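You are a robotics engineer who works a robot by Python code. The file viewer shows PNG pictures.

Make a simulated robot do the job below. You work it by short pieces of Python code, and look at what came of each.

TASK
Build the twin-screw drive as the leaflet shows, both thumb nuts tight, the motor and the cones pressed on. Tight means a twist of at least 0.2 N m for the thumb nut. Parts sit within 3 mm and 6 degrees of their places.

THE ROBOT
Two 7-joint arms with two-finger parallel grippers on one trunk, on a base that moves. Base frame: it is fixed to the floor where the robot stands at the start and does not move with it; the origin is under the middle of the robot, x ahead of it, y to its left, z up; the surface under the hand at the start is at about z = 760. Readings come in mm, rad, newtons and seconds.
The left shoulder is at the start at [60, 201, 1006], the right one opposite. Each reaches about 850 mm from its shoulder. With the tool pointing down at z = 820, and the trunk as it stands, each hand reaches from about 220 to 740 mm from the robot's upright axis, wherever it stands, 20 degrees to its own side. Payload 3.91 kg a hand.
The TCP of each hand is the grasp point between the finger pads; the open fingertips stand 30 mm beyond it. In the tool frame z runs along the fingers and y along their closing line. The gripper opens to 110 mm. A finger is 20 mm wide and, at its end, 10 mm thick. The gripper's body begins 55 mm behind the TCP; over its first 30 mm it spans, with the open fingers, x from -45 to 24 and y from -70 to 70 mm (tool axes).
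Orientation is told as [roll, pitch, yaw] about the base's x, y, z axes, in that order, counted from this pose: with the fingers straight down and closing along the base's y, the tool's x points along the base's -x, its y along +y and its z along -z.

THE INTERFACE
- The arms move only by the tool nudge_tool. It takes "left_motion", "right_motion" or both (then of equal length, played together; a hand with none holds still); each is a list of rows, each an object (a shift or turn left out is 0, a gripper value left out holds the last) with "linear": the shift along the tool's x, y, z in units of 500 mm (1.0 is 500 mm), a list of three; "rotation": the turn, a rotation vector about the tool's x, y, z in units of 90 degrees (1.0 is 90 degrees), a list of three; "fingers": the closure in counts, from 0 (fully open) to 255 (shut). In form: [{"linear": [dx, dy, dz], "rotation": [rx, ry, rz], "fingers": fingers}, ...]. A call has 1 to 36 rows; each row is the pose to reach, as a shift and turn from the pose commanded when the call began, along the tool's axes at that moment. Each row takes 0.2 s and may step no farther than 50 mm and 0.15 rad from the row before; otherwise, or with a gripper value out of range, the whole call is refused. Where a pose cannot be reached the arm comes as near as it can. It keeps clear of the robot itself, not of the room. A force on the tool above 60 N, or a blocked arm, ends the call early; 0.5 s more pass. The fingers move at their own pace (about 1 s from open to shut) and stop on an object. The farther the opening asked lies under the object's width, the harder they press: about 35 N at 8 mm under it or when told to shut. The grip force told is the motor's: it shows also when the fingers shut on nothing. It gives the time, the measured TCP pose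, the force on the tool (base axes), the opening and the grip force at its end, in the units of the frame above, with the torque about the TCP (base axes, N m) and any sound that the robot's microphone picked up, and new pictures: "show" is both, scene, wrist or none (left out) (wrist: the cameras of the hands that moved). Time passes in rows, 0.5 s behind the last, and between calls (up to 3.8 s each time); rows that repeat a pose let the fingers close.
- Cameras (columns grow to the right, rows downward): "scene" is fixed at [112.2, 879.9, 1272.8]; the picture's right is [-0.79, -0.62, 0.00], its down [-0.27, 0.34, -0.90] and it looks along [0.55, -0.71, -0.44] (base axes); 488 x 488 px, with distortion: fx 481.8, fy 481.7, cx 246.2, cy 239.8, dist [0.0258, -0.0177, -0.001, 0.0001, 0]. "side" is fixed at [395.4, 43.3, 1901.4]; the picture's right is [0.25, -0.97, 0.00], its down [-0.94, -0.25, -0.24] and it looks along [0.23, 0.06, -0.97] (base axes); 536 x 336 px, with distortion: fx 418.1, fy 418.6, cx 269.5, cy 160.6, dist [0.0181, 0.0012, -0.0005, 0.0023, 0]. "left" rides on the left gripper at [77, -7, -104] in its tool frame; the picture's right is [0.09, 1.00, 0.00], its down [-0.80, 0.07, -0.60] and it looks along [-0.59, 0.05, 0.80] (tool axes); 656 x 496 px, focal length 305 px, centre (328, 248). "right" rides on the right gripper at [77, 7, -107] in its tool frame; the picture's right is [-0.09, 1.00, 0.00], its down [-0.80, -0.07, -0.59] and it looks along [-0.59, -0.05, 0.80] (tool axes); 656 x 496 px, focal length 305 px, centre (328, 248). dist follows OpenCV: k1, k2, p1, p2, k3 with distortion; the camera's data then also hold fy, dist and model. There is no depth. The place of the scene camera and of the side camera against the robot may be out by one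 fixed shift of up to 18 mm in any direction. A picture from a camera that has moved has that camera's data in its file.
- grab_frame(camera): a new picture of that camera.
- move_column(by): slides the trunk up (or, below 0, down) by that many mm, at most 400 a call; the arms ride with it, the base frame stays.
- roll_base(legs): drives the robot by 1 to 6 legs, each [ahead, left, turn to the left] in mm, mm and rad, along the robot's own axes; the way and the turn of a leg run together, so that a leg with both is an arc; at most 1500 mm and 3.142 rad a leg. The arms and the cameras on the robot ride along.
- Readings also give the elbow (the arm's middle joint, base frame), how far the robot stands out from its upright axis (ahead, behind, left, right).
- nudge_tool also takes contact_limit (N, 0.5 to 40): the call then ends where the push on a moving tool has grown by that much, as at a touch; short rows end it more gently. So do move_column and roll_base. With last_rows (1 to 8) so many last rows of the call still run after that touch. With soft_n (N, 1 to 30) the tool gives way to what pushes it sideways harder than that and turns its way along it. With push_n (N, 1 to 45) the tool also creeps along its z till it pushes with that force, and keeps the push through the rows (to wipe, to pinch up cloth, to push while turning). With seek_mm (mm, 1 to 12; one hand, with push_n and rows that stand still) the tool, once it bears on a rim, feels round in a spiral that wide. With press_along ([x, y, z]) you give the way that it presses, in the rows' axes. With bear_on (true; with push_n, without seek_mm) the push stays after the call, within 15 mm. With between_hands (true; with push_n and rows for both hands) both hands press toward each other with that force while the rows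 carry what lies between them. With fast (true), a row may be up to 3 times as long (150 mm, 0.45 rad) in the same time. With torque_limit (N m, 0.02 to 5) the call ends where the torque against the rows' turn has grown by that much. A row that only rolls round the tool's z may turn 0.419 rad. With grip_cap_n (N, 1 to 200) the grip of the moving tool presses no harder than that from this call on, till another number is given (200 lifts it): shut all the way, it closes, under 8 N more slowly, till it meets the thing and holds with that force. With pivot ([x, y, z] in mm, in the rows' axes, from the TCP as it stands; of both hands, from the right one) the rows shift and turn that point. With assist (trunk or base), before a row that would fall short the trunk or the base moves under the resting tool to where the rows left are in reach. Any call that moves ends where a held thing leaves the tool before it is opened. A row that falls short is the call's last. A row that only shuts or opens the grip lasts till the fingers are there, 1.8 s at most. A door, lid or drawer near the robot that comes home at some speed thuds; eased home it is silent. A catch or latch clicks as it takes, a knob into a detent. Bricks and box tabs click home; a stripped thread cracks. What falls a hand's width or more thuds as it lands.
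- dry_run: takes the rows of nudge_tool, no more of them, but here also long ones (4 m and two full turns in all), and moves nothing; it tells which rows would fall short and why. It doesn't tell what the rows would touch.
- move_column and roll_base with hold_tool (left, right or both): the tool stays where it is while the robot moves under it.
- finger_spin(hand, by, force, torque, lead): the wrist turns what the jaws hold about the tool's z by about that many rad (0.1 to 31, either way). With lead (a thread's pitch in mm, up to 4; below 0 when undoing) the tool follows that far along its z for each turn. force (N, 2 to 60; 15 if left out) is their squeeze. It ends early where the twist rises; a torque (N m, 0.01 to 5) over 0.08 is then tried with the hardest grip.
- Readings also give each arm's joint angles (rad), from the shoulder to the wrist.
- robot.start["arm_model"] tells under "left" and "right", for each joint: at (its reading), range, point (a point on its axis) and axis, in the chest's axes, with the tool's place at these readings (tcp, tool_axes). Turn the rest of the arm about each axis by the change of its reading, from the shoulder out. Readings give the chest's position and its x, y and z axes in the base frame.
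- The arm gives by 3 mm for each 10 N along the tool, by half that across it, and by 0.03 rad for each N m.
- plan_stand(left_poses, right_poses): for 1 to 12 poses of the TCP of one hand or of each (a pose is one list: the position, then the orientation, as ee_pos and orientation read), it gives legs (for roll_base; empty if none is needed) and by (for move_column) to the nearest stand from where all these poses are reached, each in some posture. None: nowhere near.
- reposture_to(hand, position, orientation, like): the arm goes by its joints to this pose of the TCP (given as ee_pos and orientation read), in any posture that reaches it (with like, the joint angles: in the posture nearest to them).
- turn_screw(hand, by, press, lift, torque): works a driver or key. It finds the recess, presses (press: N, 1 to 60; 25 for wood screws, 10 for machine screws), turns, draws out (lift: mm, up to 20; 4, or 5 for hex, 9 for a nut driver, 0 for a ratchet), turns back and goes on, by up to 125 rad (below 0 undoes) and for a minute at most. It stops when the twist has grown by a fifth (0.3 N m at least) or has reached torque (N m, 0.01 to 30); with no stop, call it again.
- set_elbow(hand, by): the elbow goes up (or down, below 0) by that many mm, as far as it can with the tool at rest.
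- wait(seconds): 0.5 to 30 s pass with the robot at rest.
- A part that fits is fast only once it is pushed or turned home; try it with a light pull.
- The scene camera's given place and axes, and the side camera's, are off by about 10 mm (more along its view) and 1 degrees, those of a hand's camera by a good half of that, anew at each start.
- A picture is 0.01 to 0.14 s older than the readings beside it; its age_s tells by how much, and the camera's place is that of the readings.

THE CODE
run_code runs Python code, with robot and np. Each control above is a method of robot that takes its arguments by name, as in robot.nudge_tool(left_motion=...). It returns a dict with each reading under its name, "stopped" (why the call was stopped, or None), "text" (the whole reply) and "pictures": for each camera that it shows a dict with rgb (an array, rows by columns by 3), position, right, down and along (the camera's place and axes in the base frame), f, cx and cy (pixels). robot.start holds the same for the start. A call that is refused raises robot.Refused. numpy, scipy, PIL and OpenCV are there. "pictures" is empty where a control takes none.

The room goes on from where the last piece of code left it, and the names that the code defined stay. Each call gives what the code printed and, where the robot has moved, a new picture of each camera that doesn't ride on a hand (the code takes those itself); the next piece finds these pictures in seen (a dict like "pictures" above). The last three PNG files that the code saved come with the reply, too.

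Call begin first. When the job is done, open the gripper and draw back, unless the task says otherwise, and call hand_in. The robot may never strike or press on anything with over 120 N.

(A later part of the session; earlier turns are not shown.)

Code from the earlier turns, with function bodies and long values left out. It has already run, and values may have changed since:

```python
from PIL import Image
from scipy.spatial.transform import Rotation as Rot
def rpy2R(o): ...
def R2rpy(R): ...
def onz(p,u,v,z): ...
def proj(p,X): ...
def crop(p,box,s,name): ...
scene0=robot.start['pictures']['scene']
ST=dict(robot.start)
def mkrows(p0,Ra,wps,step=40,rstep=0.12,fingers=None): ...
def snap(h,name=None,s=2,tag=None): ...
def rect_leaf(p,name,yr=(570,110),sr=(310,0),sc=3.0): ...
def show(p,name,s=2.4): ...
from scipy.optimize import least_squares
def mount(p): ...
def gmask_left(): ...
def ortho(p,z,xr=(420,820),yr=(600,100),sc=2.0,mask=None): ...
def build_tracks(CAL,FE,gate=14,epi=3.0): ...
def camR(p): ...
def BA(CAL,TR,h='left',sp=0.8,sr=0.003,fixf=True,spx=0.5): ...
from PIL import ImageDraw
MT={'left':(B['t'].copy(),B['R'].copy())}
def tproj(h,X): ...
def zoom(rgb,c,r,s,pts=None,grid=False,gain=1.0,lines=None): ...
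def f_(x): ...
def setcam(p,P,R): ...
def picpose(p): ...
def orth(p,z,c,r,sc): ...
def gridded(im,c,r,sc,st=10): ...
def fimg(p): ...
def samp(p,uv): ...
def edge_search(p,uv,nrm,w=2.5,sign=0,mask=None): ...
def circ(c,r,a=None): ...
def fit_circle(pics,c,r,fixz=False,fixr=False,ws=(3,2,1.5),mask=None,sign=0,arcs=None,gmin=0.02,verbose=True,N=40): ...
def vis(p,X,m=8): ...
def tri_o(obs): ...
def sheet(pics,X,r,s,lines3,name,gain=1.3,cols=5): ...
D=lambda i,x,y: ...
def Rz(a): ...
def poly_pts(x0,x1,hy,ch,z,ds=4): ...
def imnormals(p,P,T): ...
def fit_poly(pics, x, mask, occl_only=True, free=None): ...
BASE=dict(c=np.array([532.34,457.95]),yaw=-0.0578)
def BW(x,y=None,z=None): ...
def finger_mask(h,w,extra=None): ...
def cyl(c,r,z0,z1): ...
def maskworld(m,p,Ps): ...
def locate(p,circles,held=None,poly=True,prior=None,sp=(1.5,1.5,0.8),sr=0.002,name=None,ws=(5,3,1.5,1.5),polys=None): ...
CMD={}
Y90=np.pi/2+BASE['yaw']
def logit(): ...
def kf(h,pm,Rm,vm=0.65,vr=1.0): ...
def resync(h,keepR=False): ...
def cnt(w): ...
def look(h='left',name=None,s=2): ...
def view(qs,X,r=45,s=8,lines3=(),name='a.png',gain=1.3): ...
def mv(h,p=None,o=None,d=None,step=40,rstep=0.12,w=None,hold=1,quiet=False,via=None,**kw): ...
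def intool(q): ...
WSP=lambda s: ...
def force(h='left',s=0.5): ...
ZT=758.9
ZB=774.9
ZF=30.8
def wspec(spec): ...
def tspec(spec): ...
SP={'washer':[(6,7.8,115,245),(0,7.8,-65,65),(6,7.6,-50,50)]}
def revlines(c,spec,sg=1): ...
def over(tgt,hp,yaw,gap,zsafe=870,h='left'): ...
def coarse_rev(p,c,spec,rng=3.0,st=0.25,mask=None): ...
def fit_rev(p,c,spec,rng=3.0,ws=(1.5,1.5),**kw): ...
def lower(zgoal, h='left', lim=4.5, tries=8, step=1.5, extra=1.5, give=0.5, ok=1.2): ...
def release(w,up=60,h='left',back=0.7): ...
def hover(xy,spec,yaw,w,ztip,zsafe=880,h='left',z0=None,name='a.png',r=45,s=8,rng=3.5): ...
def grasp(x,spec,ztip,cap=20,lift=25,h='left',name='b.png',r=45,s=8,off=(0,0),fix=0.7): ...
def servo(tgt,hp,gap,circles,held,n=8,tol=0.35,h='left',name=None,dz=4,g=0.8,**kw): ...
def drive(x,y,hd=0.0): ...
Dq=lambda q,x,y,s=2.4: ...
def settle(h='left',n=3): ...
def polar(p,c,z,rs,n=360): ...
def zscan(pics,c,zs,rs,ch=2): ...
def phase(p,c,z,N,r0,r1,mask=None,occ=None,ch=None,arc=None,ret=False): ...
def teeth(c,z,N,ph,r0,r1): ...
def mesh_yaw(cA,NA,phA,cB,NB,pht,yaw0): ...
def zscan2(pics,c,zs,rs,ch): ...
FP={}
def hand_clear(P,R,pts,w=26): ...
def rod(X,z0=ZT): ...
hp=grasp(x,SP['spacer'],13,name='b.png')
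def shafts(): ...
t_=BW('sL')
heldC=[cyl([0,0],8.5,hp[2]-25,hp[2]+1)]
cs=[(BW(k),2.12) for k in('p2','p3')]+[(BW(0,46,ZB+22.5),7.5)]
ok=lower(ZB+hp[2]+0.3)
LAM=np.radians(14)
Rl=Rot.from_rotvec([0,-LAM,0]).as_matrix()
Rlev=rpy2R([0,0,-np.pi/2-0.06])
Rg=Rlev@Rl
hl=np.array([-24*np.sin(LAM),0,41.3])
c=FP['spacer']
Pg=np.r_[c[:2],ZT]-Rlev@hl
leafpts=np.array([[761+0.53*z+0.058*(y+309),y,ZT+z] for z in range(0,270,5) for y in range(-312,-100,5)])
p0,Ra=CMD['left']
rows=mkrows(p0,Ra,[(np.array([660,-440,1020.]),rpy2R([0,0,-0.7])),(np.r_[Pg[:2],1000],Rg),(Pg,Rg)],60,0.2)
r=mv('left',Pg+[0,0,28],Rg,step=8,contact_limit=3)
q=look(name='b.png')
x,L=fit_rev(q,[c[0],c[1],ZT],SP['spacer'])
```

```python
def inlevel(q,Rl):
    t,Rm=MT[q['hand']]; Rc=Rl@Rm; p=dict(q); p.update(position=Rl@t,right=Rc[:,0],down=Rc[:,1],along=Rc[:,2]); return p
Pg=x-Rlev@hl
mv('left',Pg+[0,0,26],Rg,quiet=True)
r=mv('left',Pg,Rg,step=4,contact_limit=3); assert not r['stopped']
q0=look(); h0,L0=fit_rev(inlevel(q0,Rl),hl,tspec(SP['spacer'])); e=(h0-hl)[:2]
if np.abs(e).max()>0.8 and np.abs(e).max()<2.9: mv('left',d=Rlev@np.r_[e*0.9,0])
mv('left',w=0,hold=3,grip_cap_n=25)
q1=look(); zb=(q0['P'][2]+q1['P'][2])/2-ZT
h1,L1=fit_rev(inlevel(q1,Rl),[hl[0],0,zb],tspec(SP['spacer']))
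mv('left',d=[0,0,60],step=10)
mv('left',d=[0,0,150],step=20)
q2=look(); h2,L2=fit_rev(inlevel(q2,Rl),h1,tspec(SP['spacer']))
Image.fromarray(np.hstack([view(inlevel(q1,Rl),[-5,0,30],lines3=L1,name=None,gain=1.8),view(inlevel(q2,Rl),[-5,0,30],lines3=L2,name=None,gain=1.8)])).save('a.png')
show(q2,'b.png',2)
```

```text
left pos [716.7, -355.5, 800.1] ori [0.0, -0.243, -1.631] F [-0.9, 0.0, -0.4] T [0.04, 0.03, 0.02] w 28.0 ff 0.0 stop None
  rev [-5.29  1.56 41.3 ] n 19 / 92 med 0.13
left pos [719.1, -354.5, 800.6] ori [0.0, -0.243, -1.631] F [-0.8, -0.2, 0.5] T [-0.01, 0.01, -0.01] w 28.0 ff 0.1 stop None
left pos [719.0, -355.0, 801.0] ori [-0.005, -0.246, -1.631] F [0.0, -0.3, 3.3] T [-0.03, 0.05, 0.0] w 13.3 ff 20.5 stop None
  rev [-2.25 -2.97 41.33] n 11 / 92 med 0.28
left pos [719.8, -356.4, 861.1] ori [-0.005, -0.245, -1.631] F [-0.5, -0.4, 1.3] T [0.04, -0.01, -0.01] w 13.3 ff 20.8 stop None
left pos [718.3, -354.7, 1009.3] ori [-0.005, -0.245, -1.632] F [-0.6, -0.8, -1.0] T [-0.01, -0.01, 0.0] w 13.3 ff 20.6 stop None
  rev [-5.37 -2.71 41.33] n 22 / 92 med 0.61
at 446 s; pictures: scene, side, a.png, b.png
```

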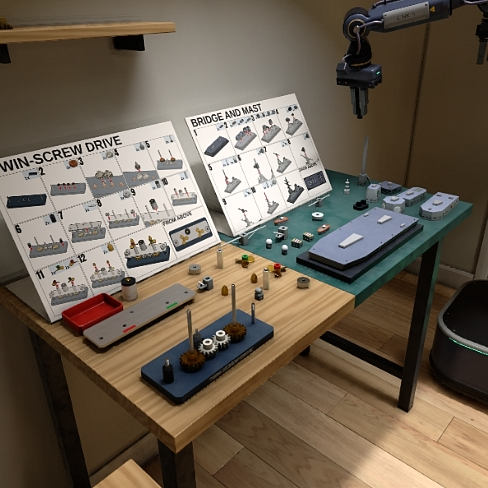

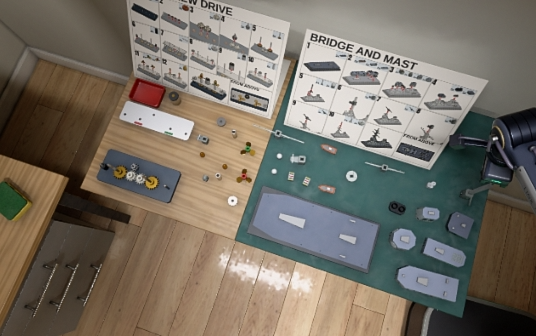

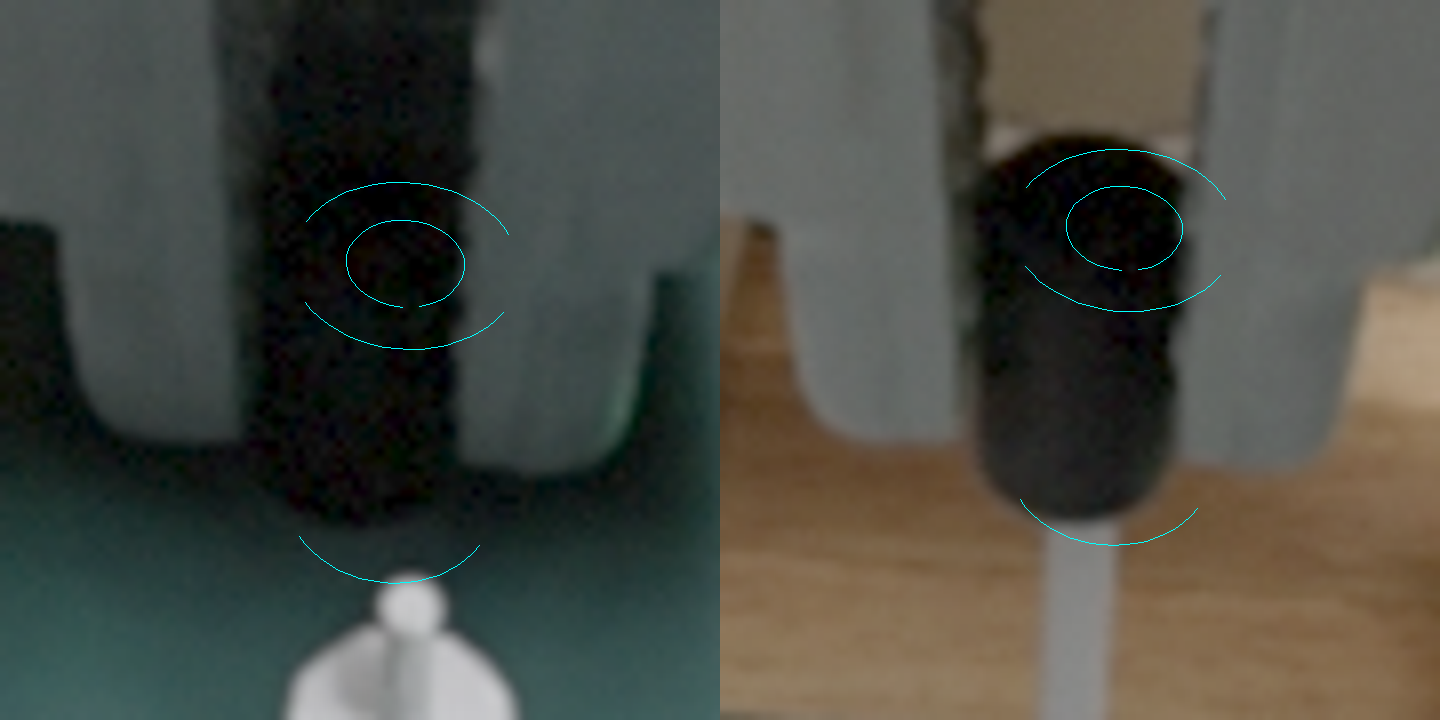

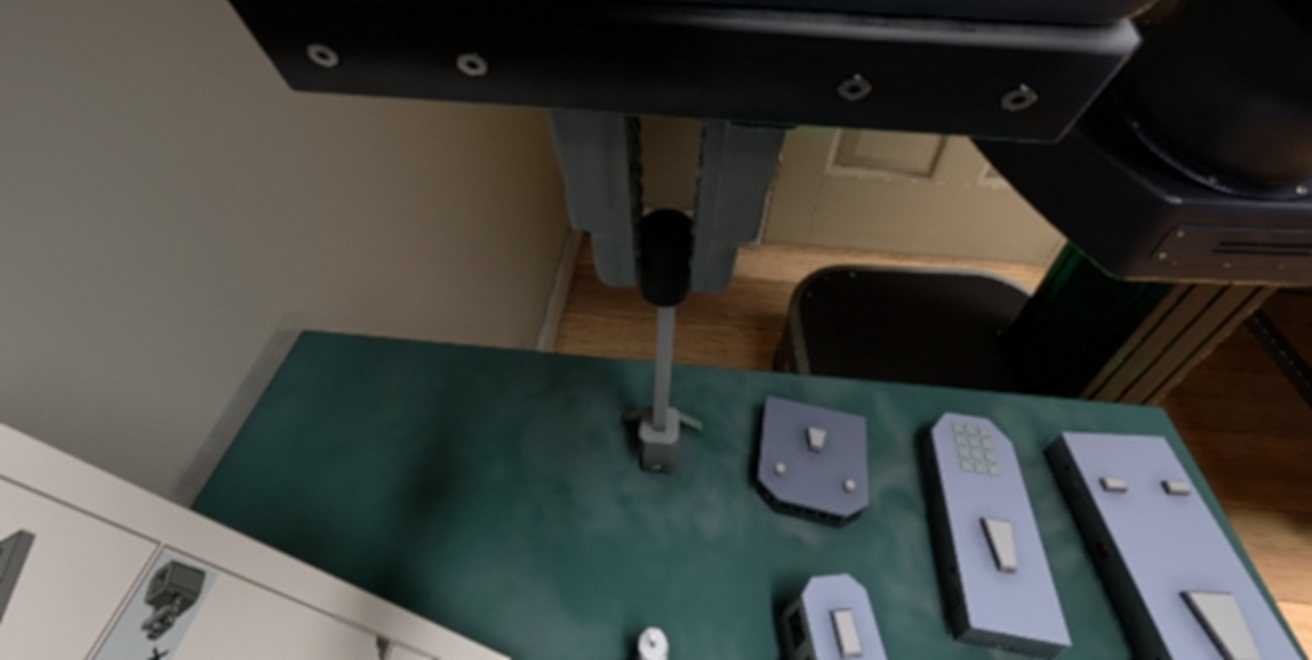

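```python
mv('left',[650,-580,1030],rpy2R([0,0,0.3])@Rl,via=[([660,-440,1020.],rpy2R([0,0,-0.7])@Rl)],quiet=True)
drive(50,-780); drive(58,-200); drive(60,235); drive(92,250)
settle()
Rlev=rpy2R([0,0,Y90]); Rg=Rlev@Rl
t_=BW('sR'); hl=np.array([-6.5,0,41.3])
print(hand_clear(np.r_[t_[:2],ZB]-Rlev@hl,Rg,shafts(),24))
P=t_-Rlev@hl
mv('left',np.r_[P[:2],960],Rg,quiet=True)
q3=look()
mv('left',P+[0,0,30],Rg,step=15,hold=2)
q=locate(look(),[(BW('sR'),2.2)],[cyl([0,0],14,10,50)],prior=CMD['left'],sr=0.004,name='b.png'); print(q['fit'],q['dx'])
h1,L1=fit_rev(inlevel(q3,Rl),hl,tspec(SP['spacer']),rng=2); h2,L2=fit_rev(inlevel(q,Rl),hl,tspec(SP['spacer']),rng=2)
Image.fromarray(np.hstack([view(inlevel(q3,Rl),[-5,0,30],lines3=L1,name=None,gain=1.8),view(inlevel(q,Rl),[-5,0,40],lines3=L2,name=None,gain=1.8)])).save('a.png')
```

```text
base [47.7, -776.8, -0.006] None [452.3, -575.8, 1031.0] [0.003, -0.245, 0.304]
base [62.8, -184.1, -0.003] None [460.4, 17.0, 1030.0] [0.0, -0.247, 0.306]
base [58.9, 240.7, 0.003] None [456.1, 442.9, 1030.5] [0.0, -0.247, 0.306]
base [87.7, 251.8, -0.001] None [490.4, 452.9, 1030.6] [-0.001, -0.245, 0.309]
[ 489.21676661  452.28130131 1032.64547679] [-1.27408232e-04 -2.46169898e-01  3.07874820e-01]
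[ 34.  38.  41.  27.  73. 116.]
left pos [526.0, 361.2, 886.5] ori [0.002, -0.244, 1.513] F [0.1, -0.2, 0.0] T [0.0, -0.04, -0.01] w 13.3 ff 20.5 stop None
(52, 0.16) [-3.46577449e-01 -2.56304611e-01  4.37948006e-01  3.19107543e-04
  1.56141287e-04  8.07417366e-04]
  rev [-6.74e+00  2.00e-02  4.13e+01] n 40 / 92 med 0.1
  rev [-6.74  0.23 41.3 ] n 43 / 92 med 0.16
at 465 s; pictures: scene, side, b.png, a.png
```

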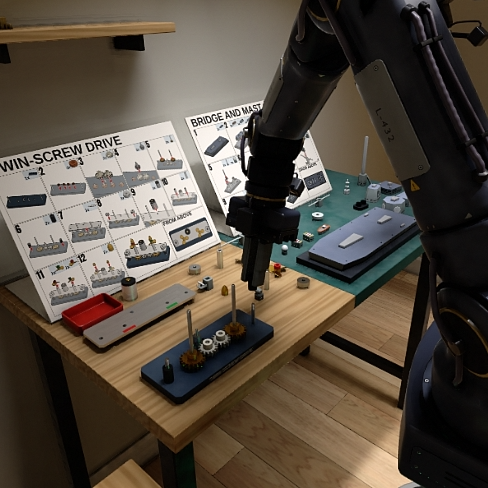

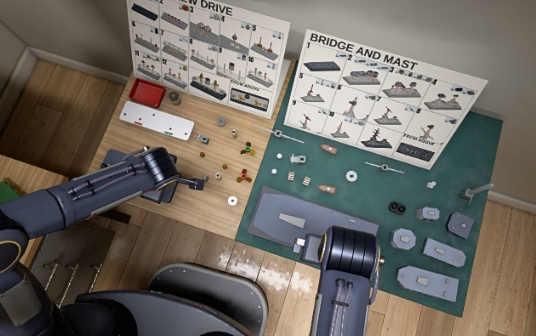

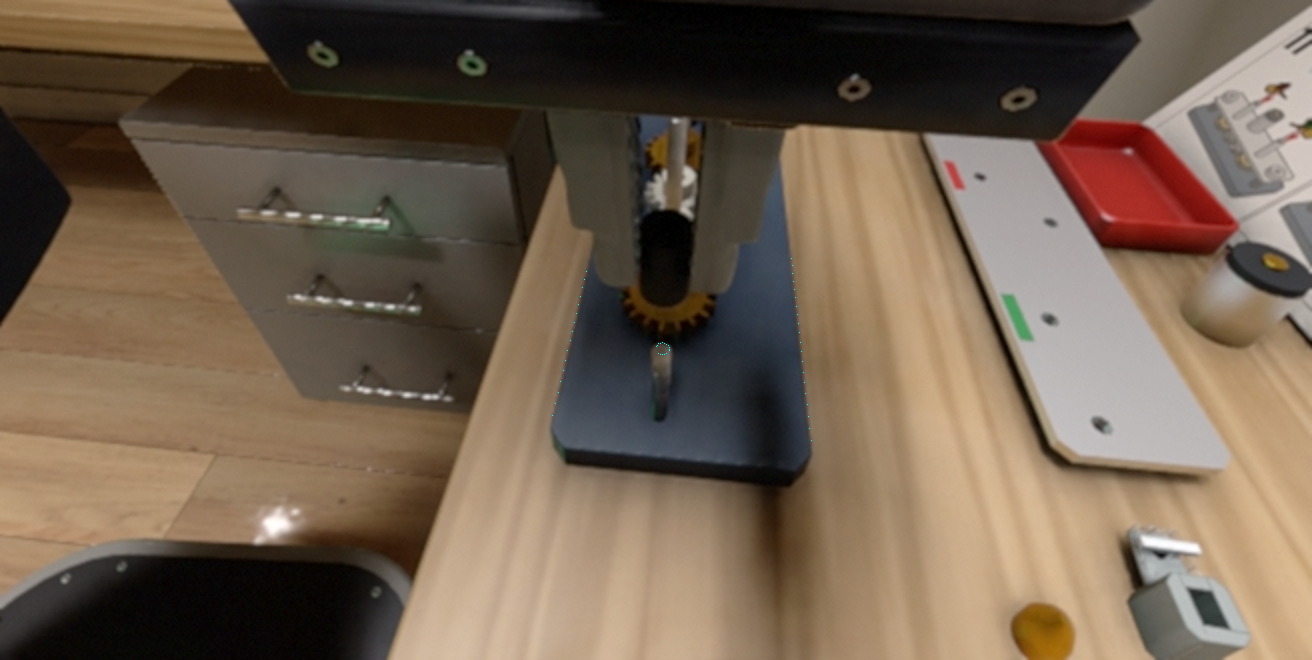

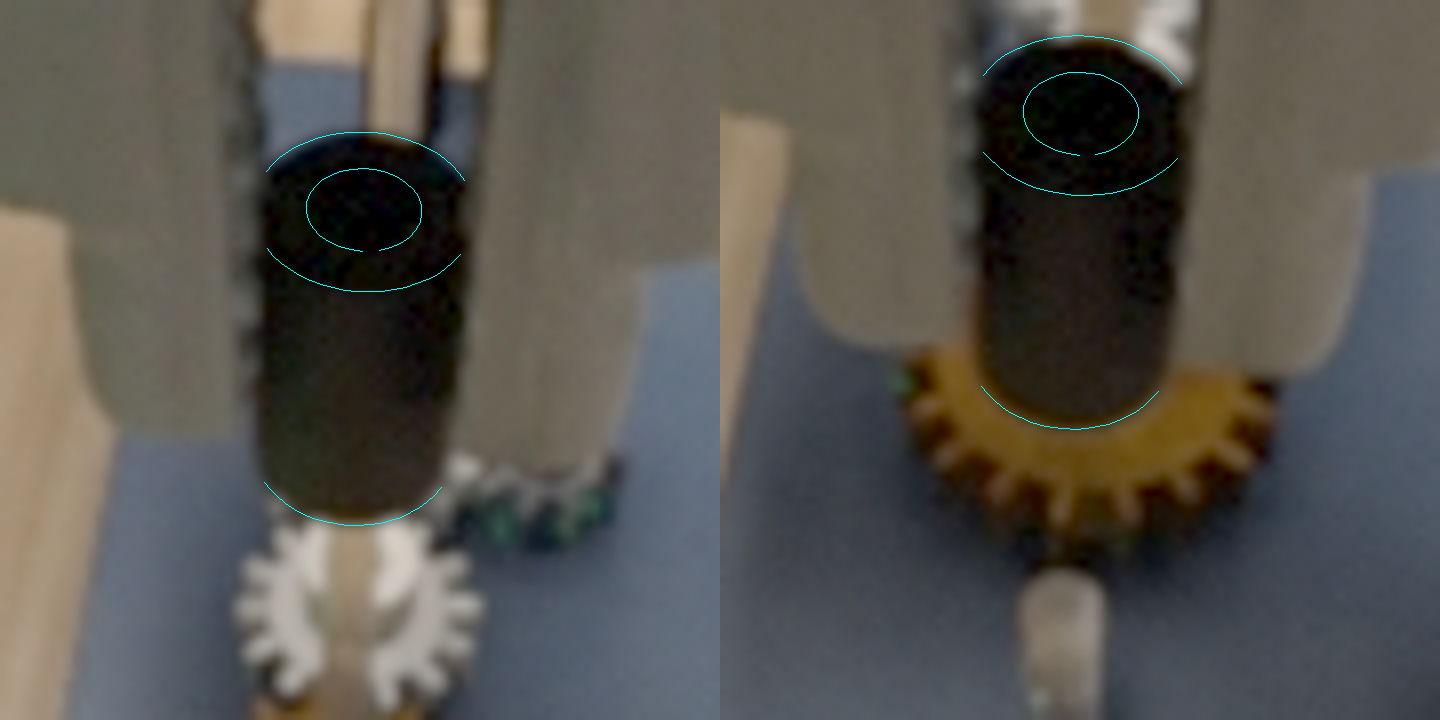

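```python
def teach(q,P,T,w=3):
    uv,n=imnormals(q,P,T); e,g=edge_search(q,uv,n,w); ok=g>0.03
    return np.array([onz(q,*e[i],P[i,2]) for i in np.where(ok)[0]]),T[ok],1.0
Pe=np.array([BW(x_,-106.5,ZT) for x_ in np.arange(-28,45,3.)]); Te=np.tile(Rz(BASE['yaw'])@[1,0,0],(len(Pe),1))
END=teach(q,Pe,Te); print(np.round([(Rz(-BASE['yaw'])@(p-np.r_[BASE['c'],0]))[1] for p in END[0]],1))
hp=Rl.T@np.array([-6.75,0.1,41.3]); heldL=[cyl([0,0],14,10,50)]
q=servo(t_,hp,2.5,[],heldL,n=8,tol=0.45,polys=[END])
ok=lower(ZB+41.3+0.3); print(ok)
q=locate(look(),[],heldL,prior=CMD['left'],sr=0.004,polys=[END]); print(q['P'],q['P']+q['Rt']@hp-np.r_[t_[:2],ZB])
view(intool(q),[0,0,35],60,6,gain=1.6,name='a.png');
```

```text
[-106.2 -106.1 -106.  -106.1 -106.  -106.2 -106.  -106.1 -106.1 -105.9
 -106.1 -106.  -106.2 -106.  -106.  -106.1 -106.  -106.2 -106.  -106.2
 -106.2 -106.2 -106.4 -106. ]
 servo err [  0.38  -0.38 -27.83] (60, 0.07) dx [-0.47 -0.25  0.44] tilt [ 9.0000e-04 -2.4410e-01  1.5139e+00]
 servo err [-1.03 -0.56 -8.84] (54, 0.17) dx [0.66 0.14 0.81] tilt [ 2.0000e-04 -2.4520e-01  1.5133e+00]
 servo err [ 0.13  0.32 -4.99] (52, 0.17) dx [ 0.42 -0.23  0.83] tilt [ 4.0000e-04 -2.4490e-01  1.5133e+00]
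 servo err [ 0.11  0.08 -0.78] (52, 0.09) dx [ 0.27 -0.36  0.47] tilt [ 9.0000e-04 -2.4460e-01  1.5138e+00]
 lower: z 816.4 to go -0.1 F [0.1 0.4 4.8]  w 13.3
True
[527.45683404 359.92501702 815.17129373] [ 0.69219182  0.5758641  -1.02727145]
at 474 s; pictures: scene, side, a.png
```

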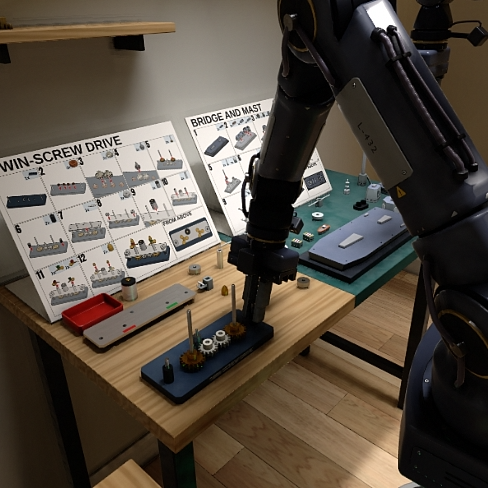

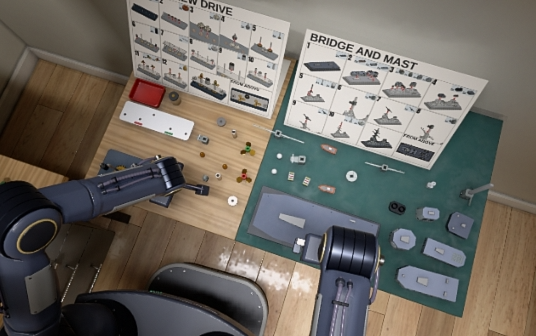

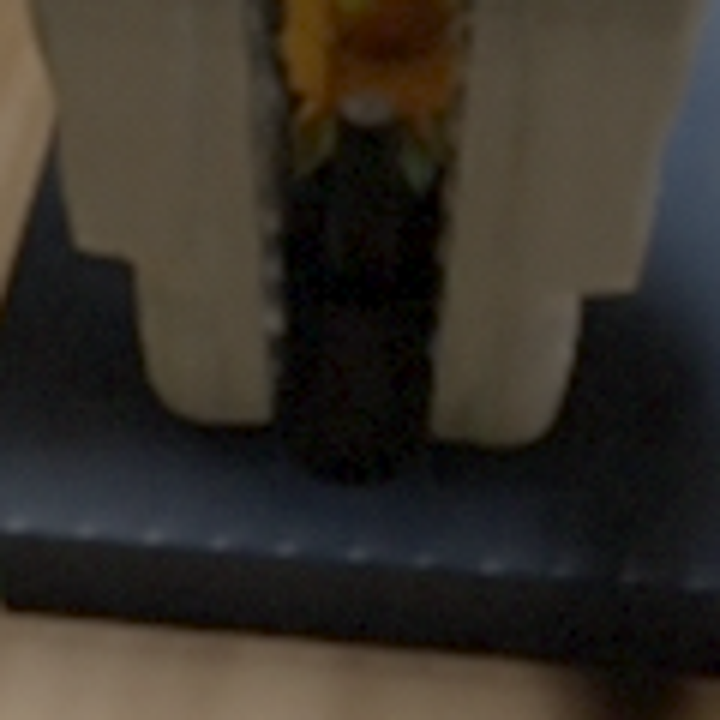

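```python
release(24,up=130)
mv('left',[600,400,950],[0,0,Y90],w=80,quiet=True)
mv('left',[705,480,880],[0,0,Y90],hold=2); qa=look()
mv('left',[740,458,885],[0,0,BASE['yaw']],hold=2); qb=look()
c=(740,460)
Image.fromarray(np.hstack([gridded(orth(q_,775,c,(70,60),6.5),c,(70,60),6.5) for q_ in (qa,qb)])).save('a.png')
show(qa,'b.png')
sc=robot.grab_frame(camera='scene')['pictures']['scene']; crop(scene0,(55,270,215,360),9,'c.png')
```

```text
left pos [526.3, 359.9, 814.6] ori [-0.001, -0.248, 1.512] F [0.5, 0.0, 0.4] T [0.02, 0.03, 0.0] w 24.1 ff 0.0 stop None
left pos [704.3, 479.7, 882.4] ori [0.002, -0.001, 1.513] F [-0.7, -0.2, -0.2] T [0.01, -0.01, -0.01] w 79.6 ff 0.0 stop None
left pos [739.5, 457.2, 884.0] ori [0.001, 0.003, -0.057] F [-0.6, 0.2, 0.9] T [-0.02, 0.01, -0.02] w 79.6 ff 0.2 stop None
at 485 s; pictures: scene, side, a.png, b.png, c.png
```

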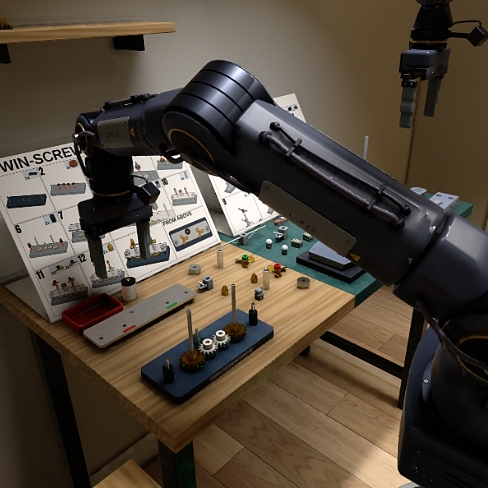

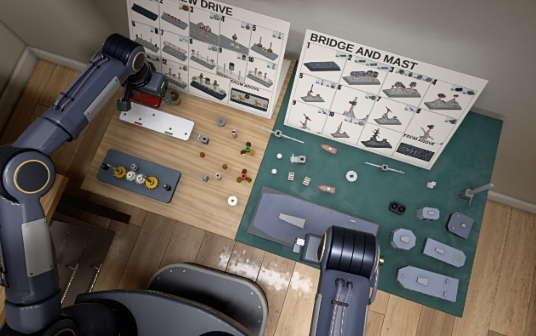

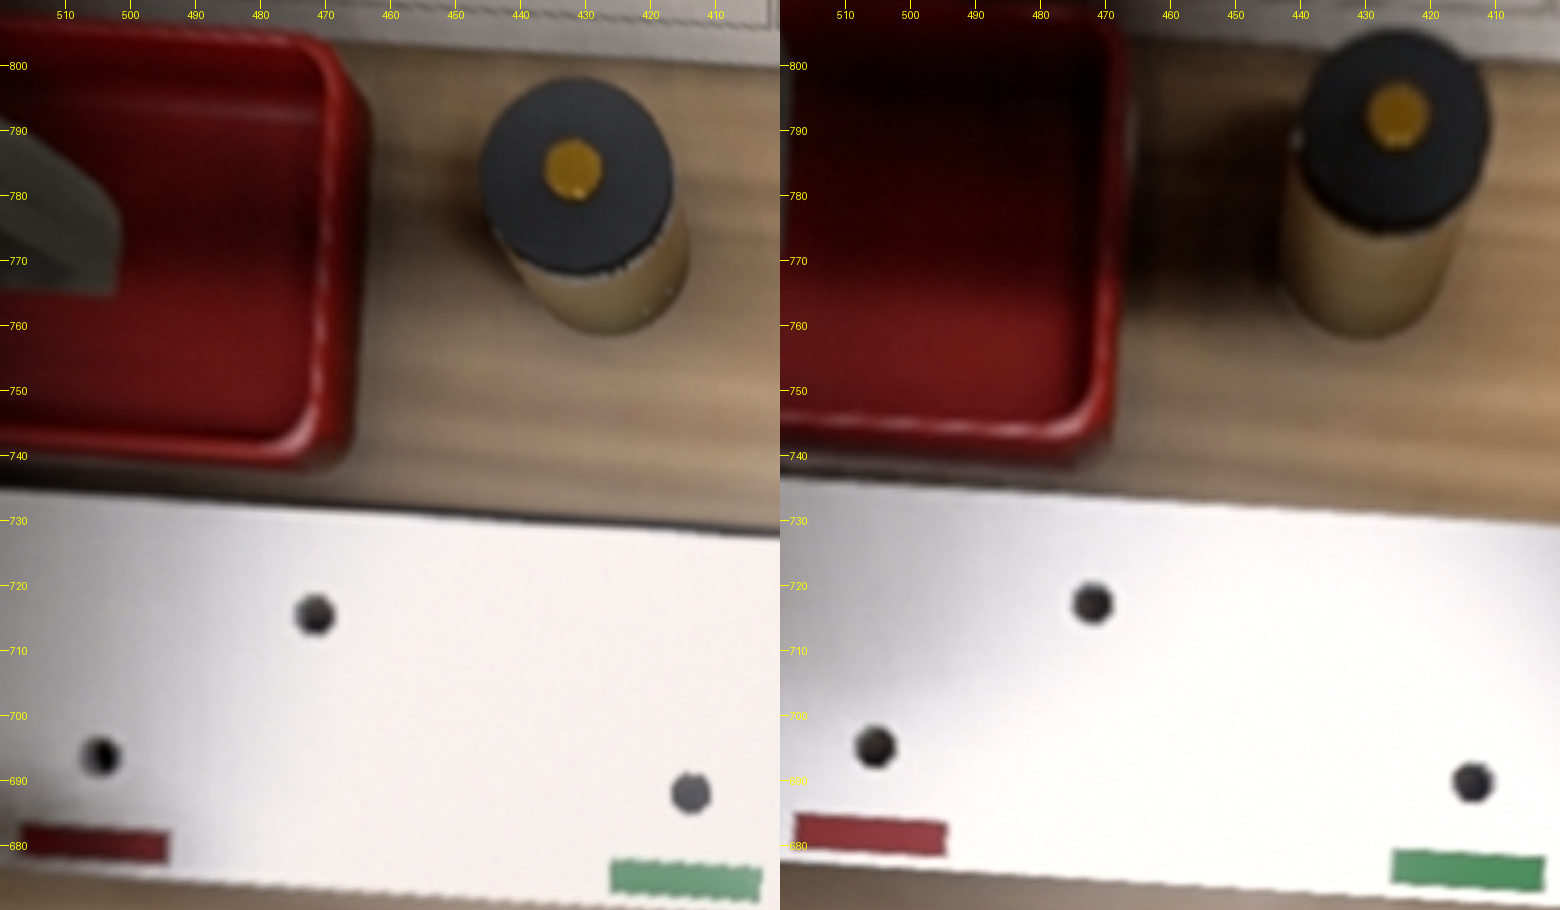

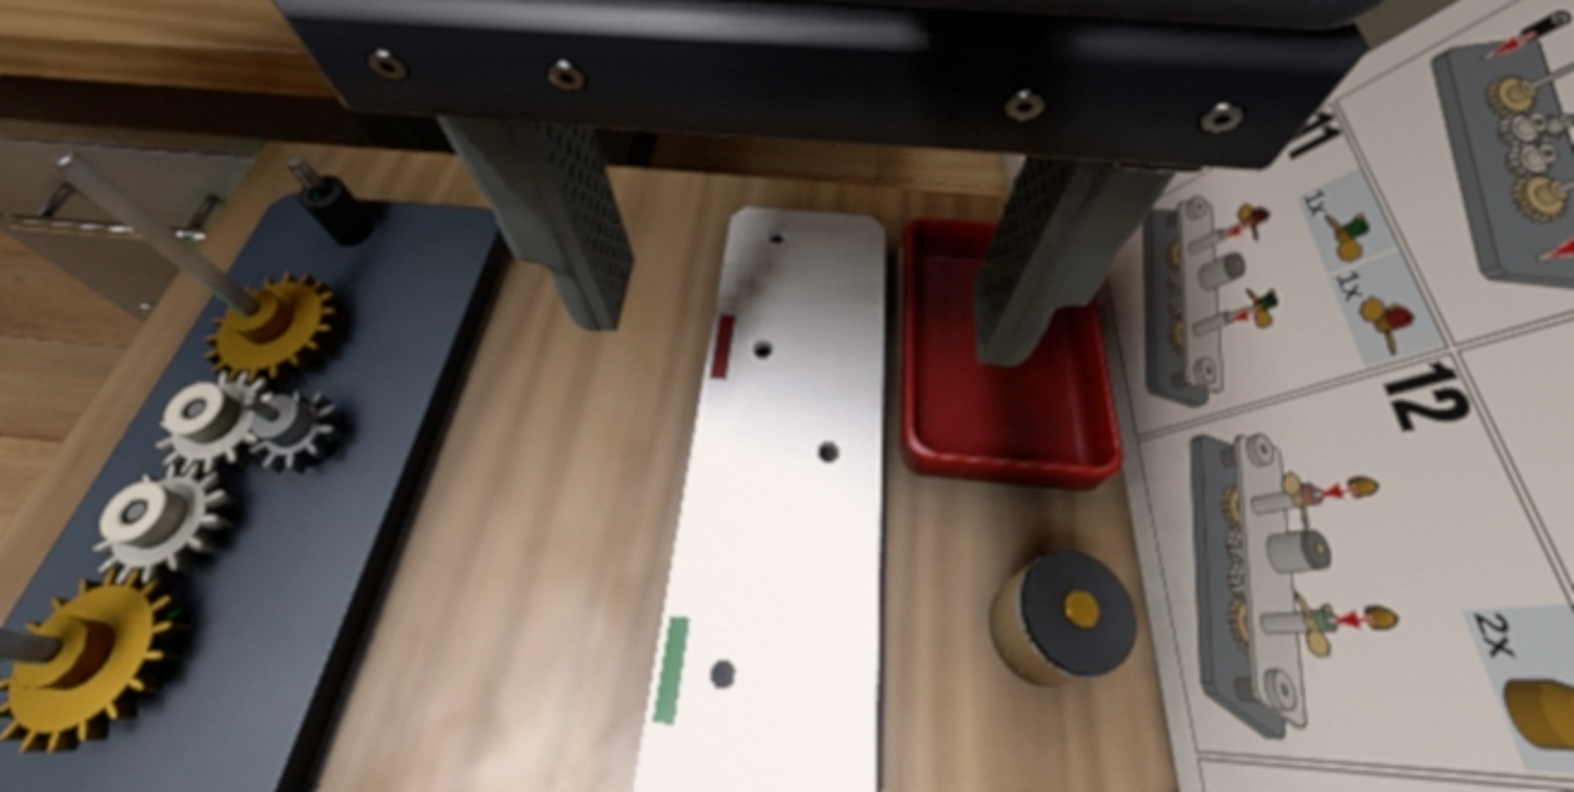

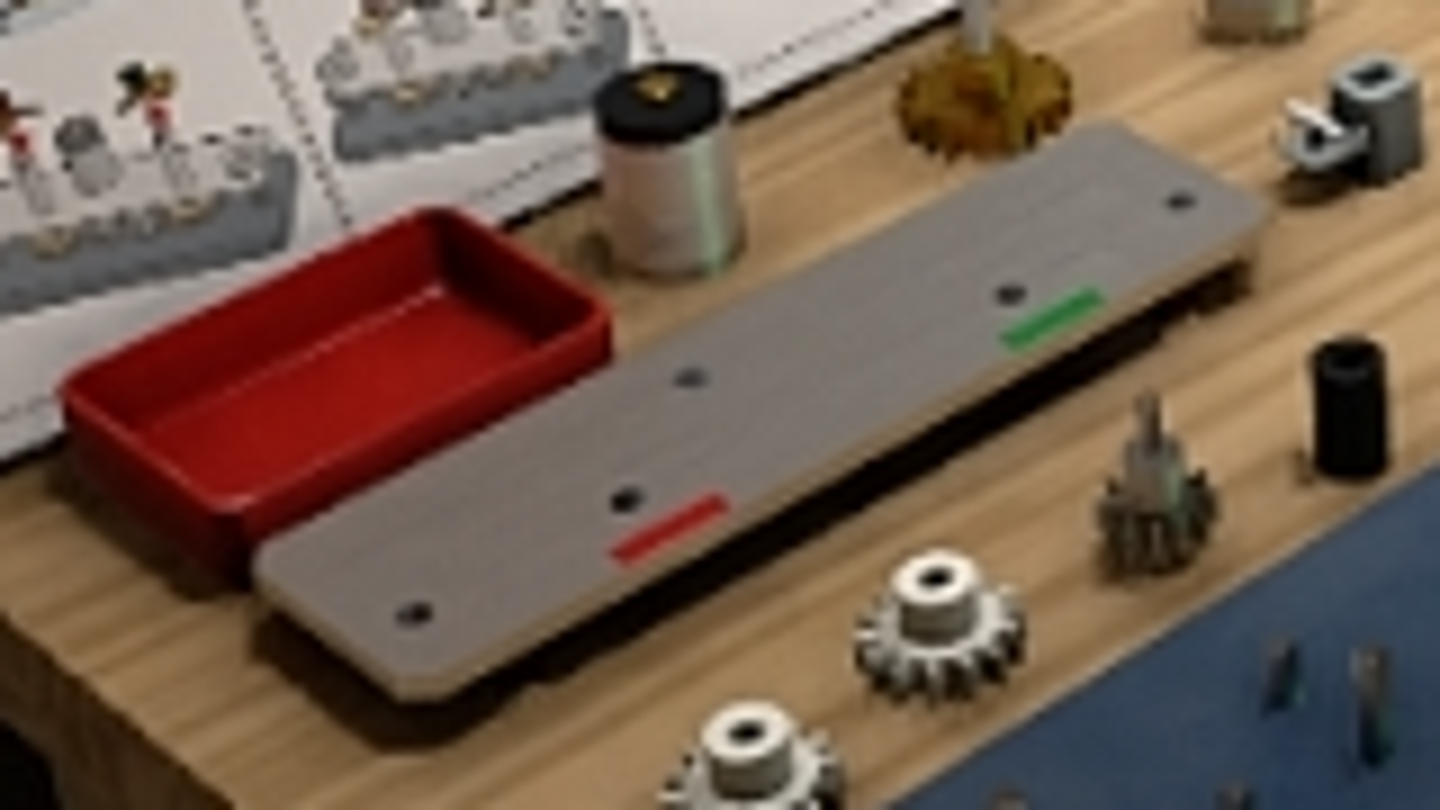

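```python
mv('left',[710,380,890],[0,0,Y90],quiet=True)
Rs=rpy2R([0,0,Y90])@Rot.from_rotvec([0,-0.6,0]).as_matrix()
mv('left',[715,335,850],Rs,w=100,hold=2); qa=look(name='a.png',s=2.4)
mv('left',[745,400,870],[0,0,Y90+0.5],w=60,hold=2); qb=look(name='b.png',s=2.4)
```

```text
left pos [715.6, 334.2, 848.9] ori [0.003, -0.598, 1.506] F [-0.1, 0.7, 0.8] T [0.01, -0.03, 0.0] w 99.4 ff 0.1 stop None
left pos [744.9, 402.2, 869.3] ori [-0.002, 0.0, 2.012] F [-0.2, -0.4, 0.3] T [0.01, 0.01, 0.02] w 59.6 ff 0.0 stop None
at 492 s; pictures: scene, side, a.png, b.png
```

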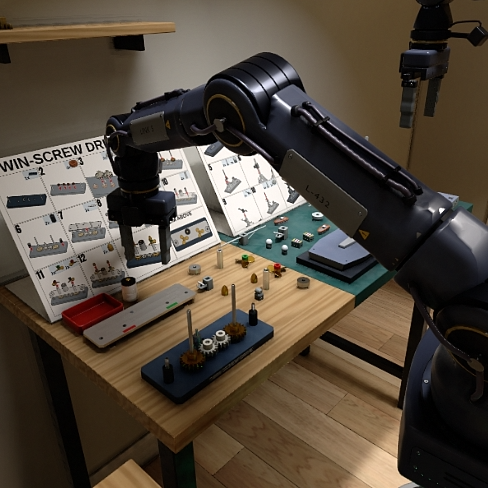

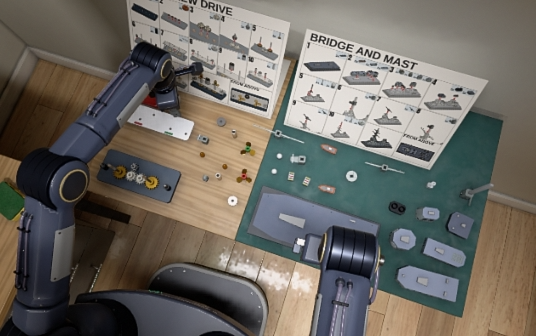

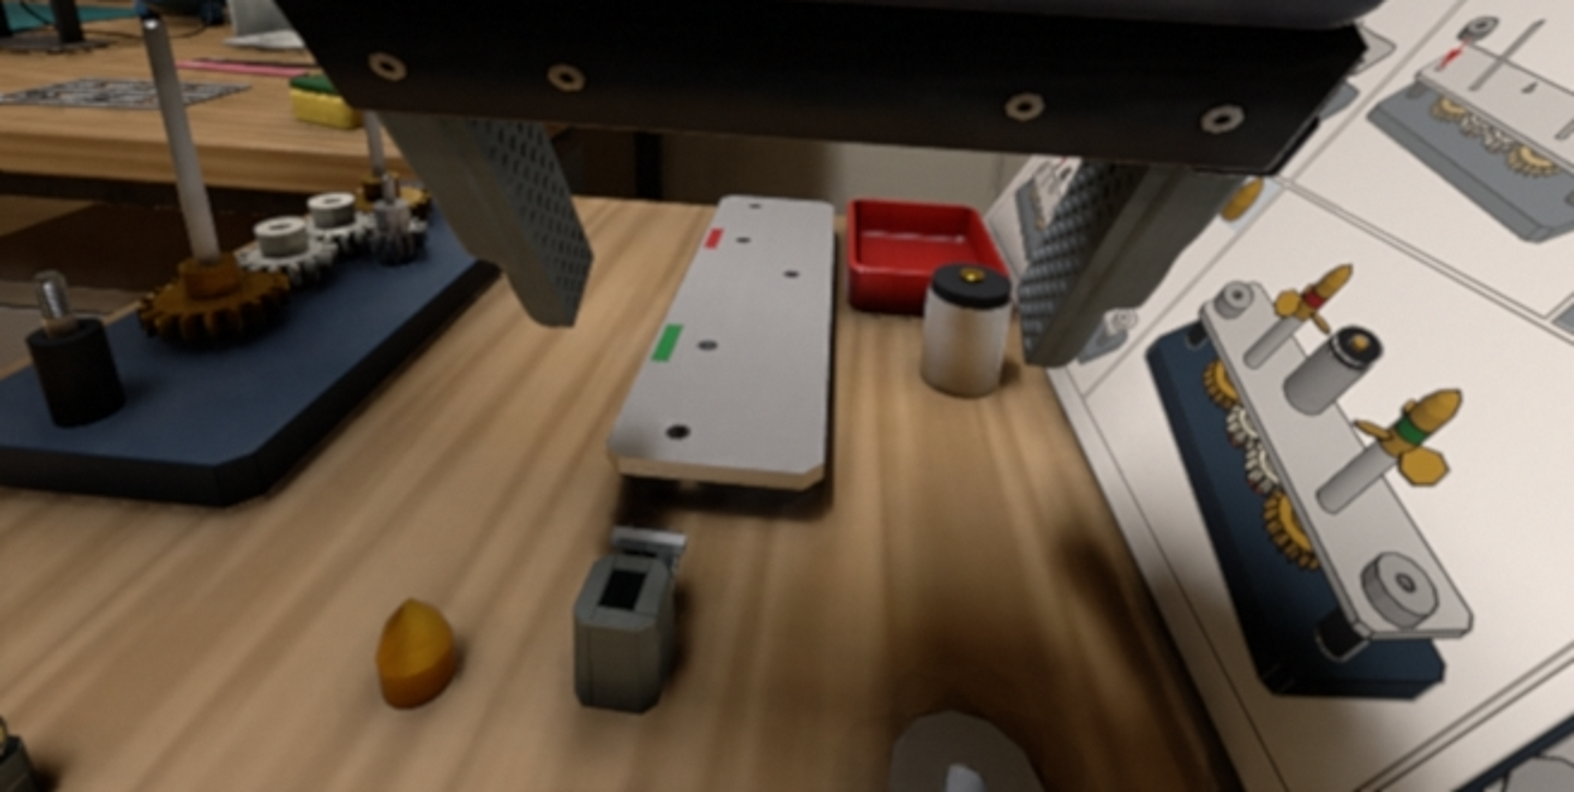

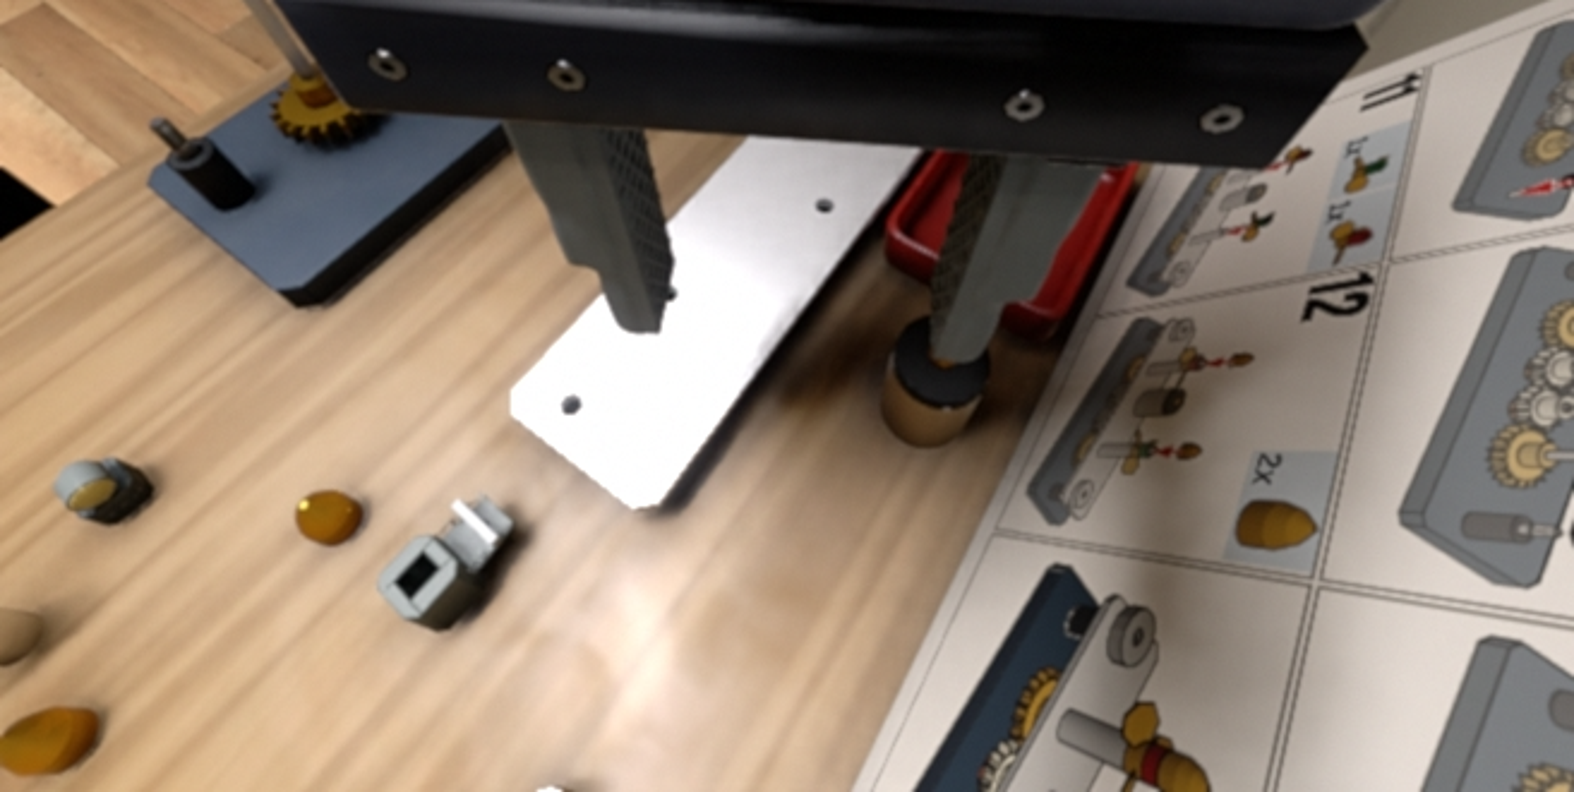

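```python
HOLES=np.array([(0,92),(0,46),(24,14),(0,-46),(0,-92)],float)
def plate_model(rh=3.05):
    P,T,I,V=poly_pts(-18.35,40.35,104.1,5.3,0); a=np.linspace(0,2*np.pi,18,endpoint=False)
    Pm=[P];Tm=[T];K=[np.zeros(len(P))]
    for h_ in HOLES: Pm.append(circ([h_[0],h_[1],0],rh,a)); Tm.append(np.stack([-np.sin(a),np.cos(a),0*a],1)); K.append(np.ones(len(a)))
    return np.vstack(Pm),np.vstack(Tm),np.concatenate(K)
def fit_plate(q,c,Rp,mask,free=(0,1,5),ws=(4,2.5,1.5,1.5),sig=(3,3,0.7,0.004,0.004,0.03),draw=None):
    P,T,K=plate_model(); x=np.zeros(6); free=list(free); c=np.array(c,float)
    W=lambda x:(Rot.from_rotvec(x[3:]).as_matrix()@Rp,c+x[:3])
    out=np.stack([-T[:,1],T[:,0],0*T[:,0]],1); cam=(q['position']-c)@Rp
    use=(K==1)|(((cam-P)*out).sum(1)<0)
    P,T,K=P[use],T[use],K[use]
    for w in ws:
        R,t=W(x); Pw=P@R.T+t; uv,n=imnormals(q,Pw,T@R.T); e,g=edge_search(q,uv,n,w,0,mask); wt=np.clip(g/0.08,0,1)*(g>0.025)*(((Pw-q['position'])@q['along'])>20)
        def res(y):
            z=x.copy(); z[free]=y; R,t=W(z); d=((proj(q,P@R.T+t)-e)*n).sum(1)/0.35
            return np.r_[np.sign(d)*np.sqrt(np.log1p(d*d))*wt*0.6,y/np.array(sig)[free]]
        x[free]=least_squares(res,x[free],x_scale=np.array(sig)[free]).x
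    R,t=W(x); d=np.abs(((proj(q,P@R.T+t)-e)*n).sum(1))[wt>0]
    print('  plate',t.round(2),'dx',x.round(4),'n',len(d),'med',np.median(d).round(2))
    if draw:
        im=Image.fromarray(q['rgb'][:330]).resize((656*2,660),Image.BICUBIC); dr=ImageDraw.Draw(im)
        for u,k in zip(proj(q,P@R.T+t),wt):
            if k>0: x_,y_=(u[0]+.5)*2,(u[1]+.5)*2; dr.ellipse([x_-.8,y_-.8,x_+.8,y_+.8],fill=(255,0,255))
        im.rotate(180).save(draw)
    return t,R
cPl=np.array([691.6,460.1,775.0]); Rpl=Rz(-0.0603)
gp=cPl+Rpl@[11,-9,0]
mv('left',[gp[0],gp[1],880],[0,0,np.pi/2-0.0603],w=70,quiet=True)
mv('left',[gp[0],gp[1],775+ZF+12],step=15,hold=2)
q=look(); cPl2,Rpl2=fit_plate(q,cPl,Rpl,finger_mask('left',q['w']),draw='a.png'); print(np.arctan2(Rpl2[1,0],Rpl2[0,0]),R2rpy(q['Rt']))
```

```text
left pos [701.3, 451.6, 818.5] ori [-0.003, 0.001, 1.508] F [0.3, 0.2, -0.4] T [-0.01, 0.03, 0.0] w 69.6 ff 0.0 stop None
  plate [691.28 459.83 775.  ] dx [-0.3182 -0.2697  0.      0.      0.     -0.0019] n 103 med 0.14
-0.06221860890743586 [-1.34294668e-03  3.66926356e-04  1.50984369e+00]
at 496 s; pictures: scene, side, a.png
```

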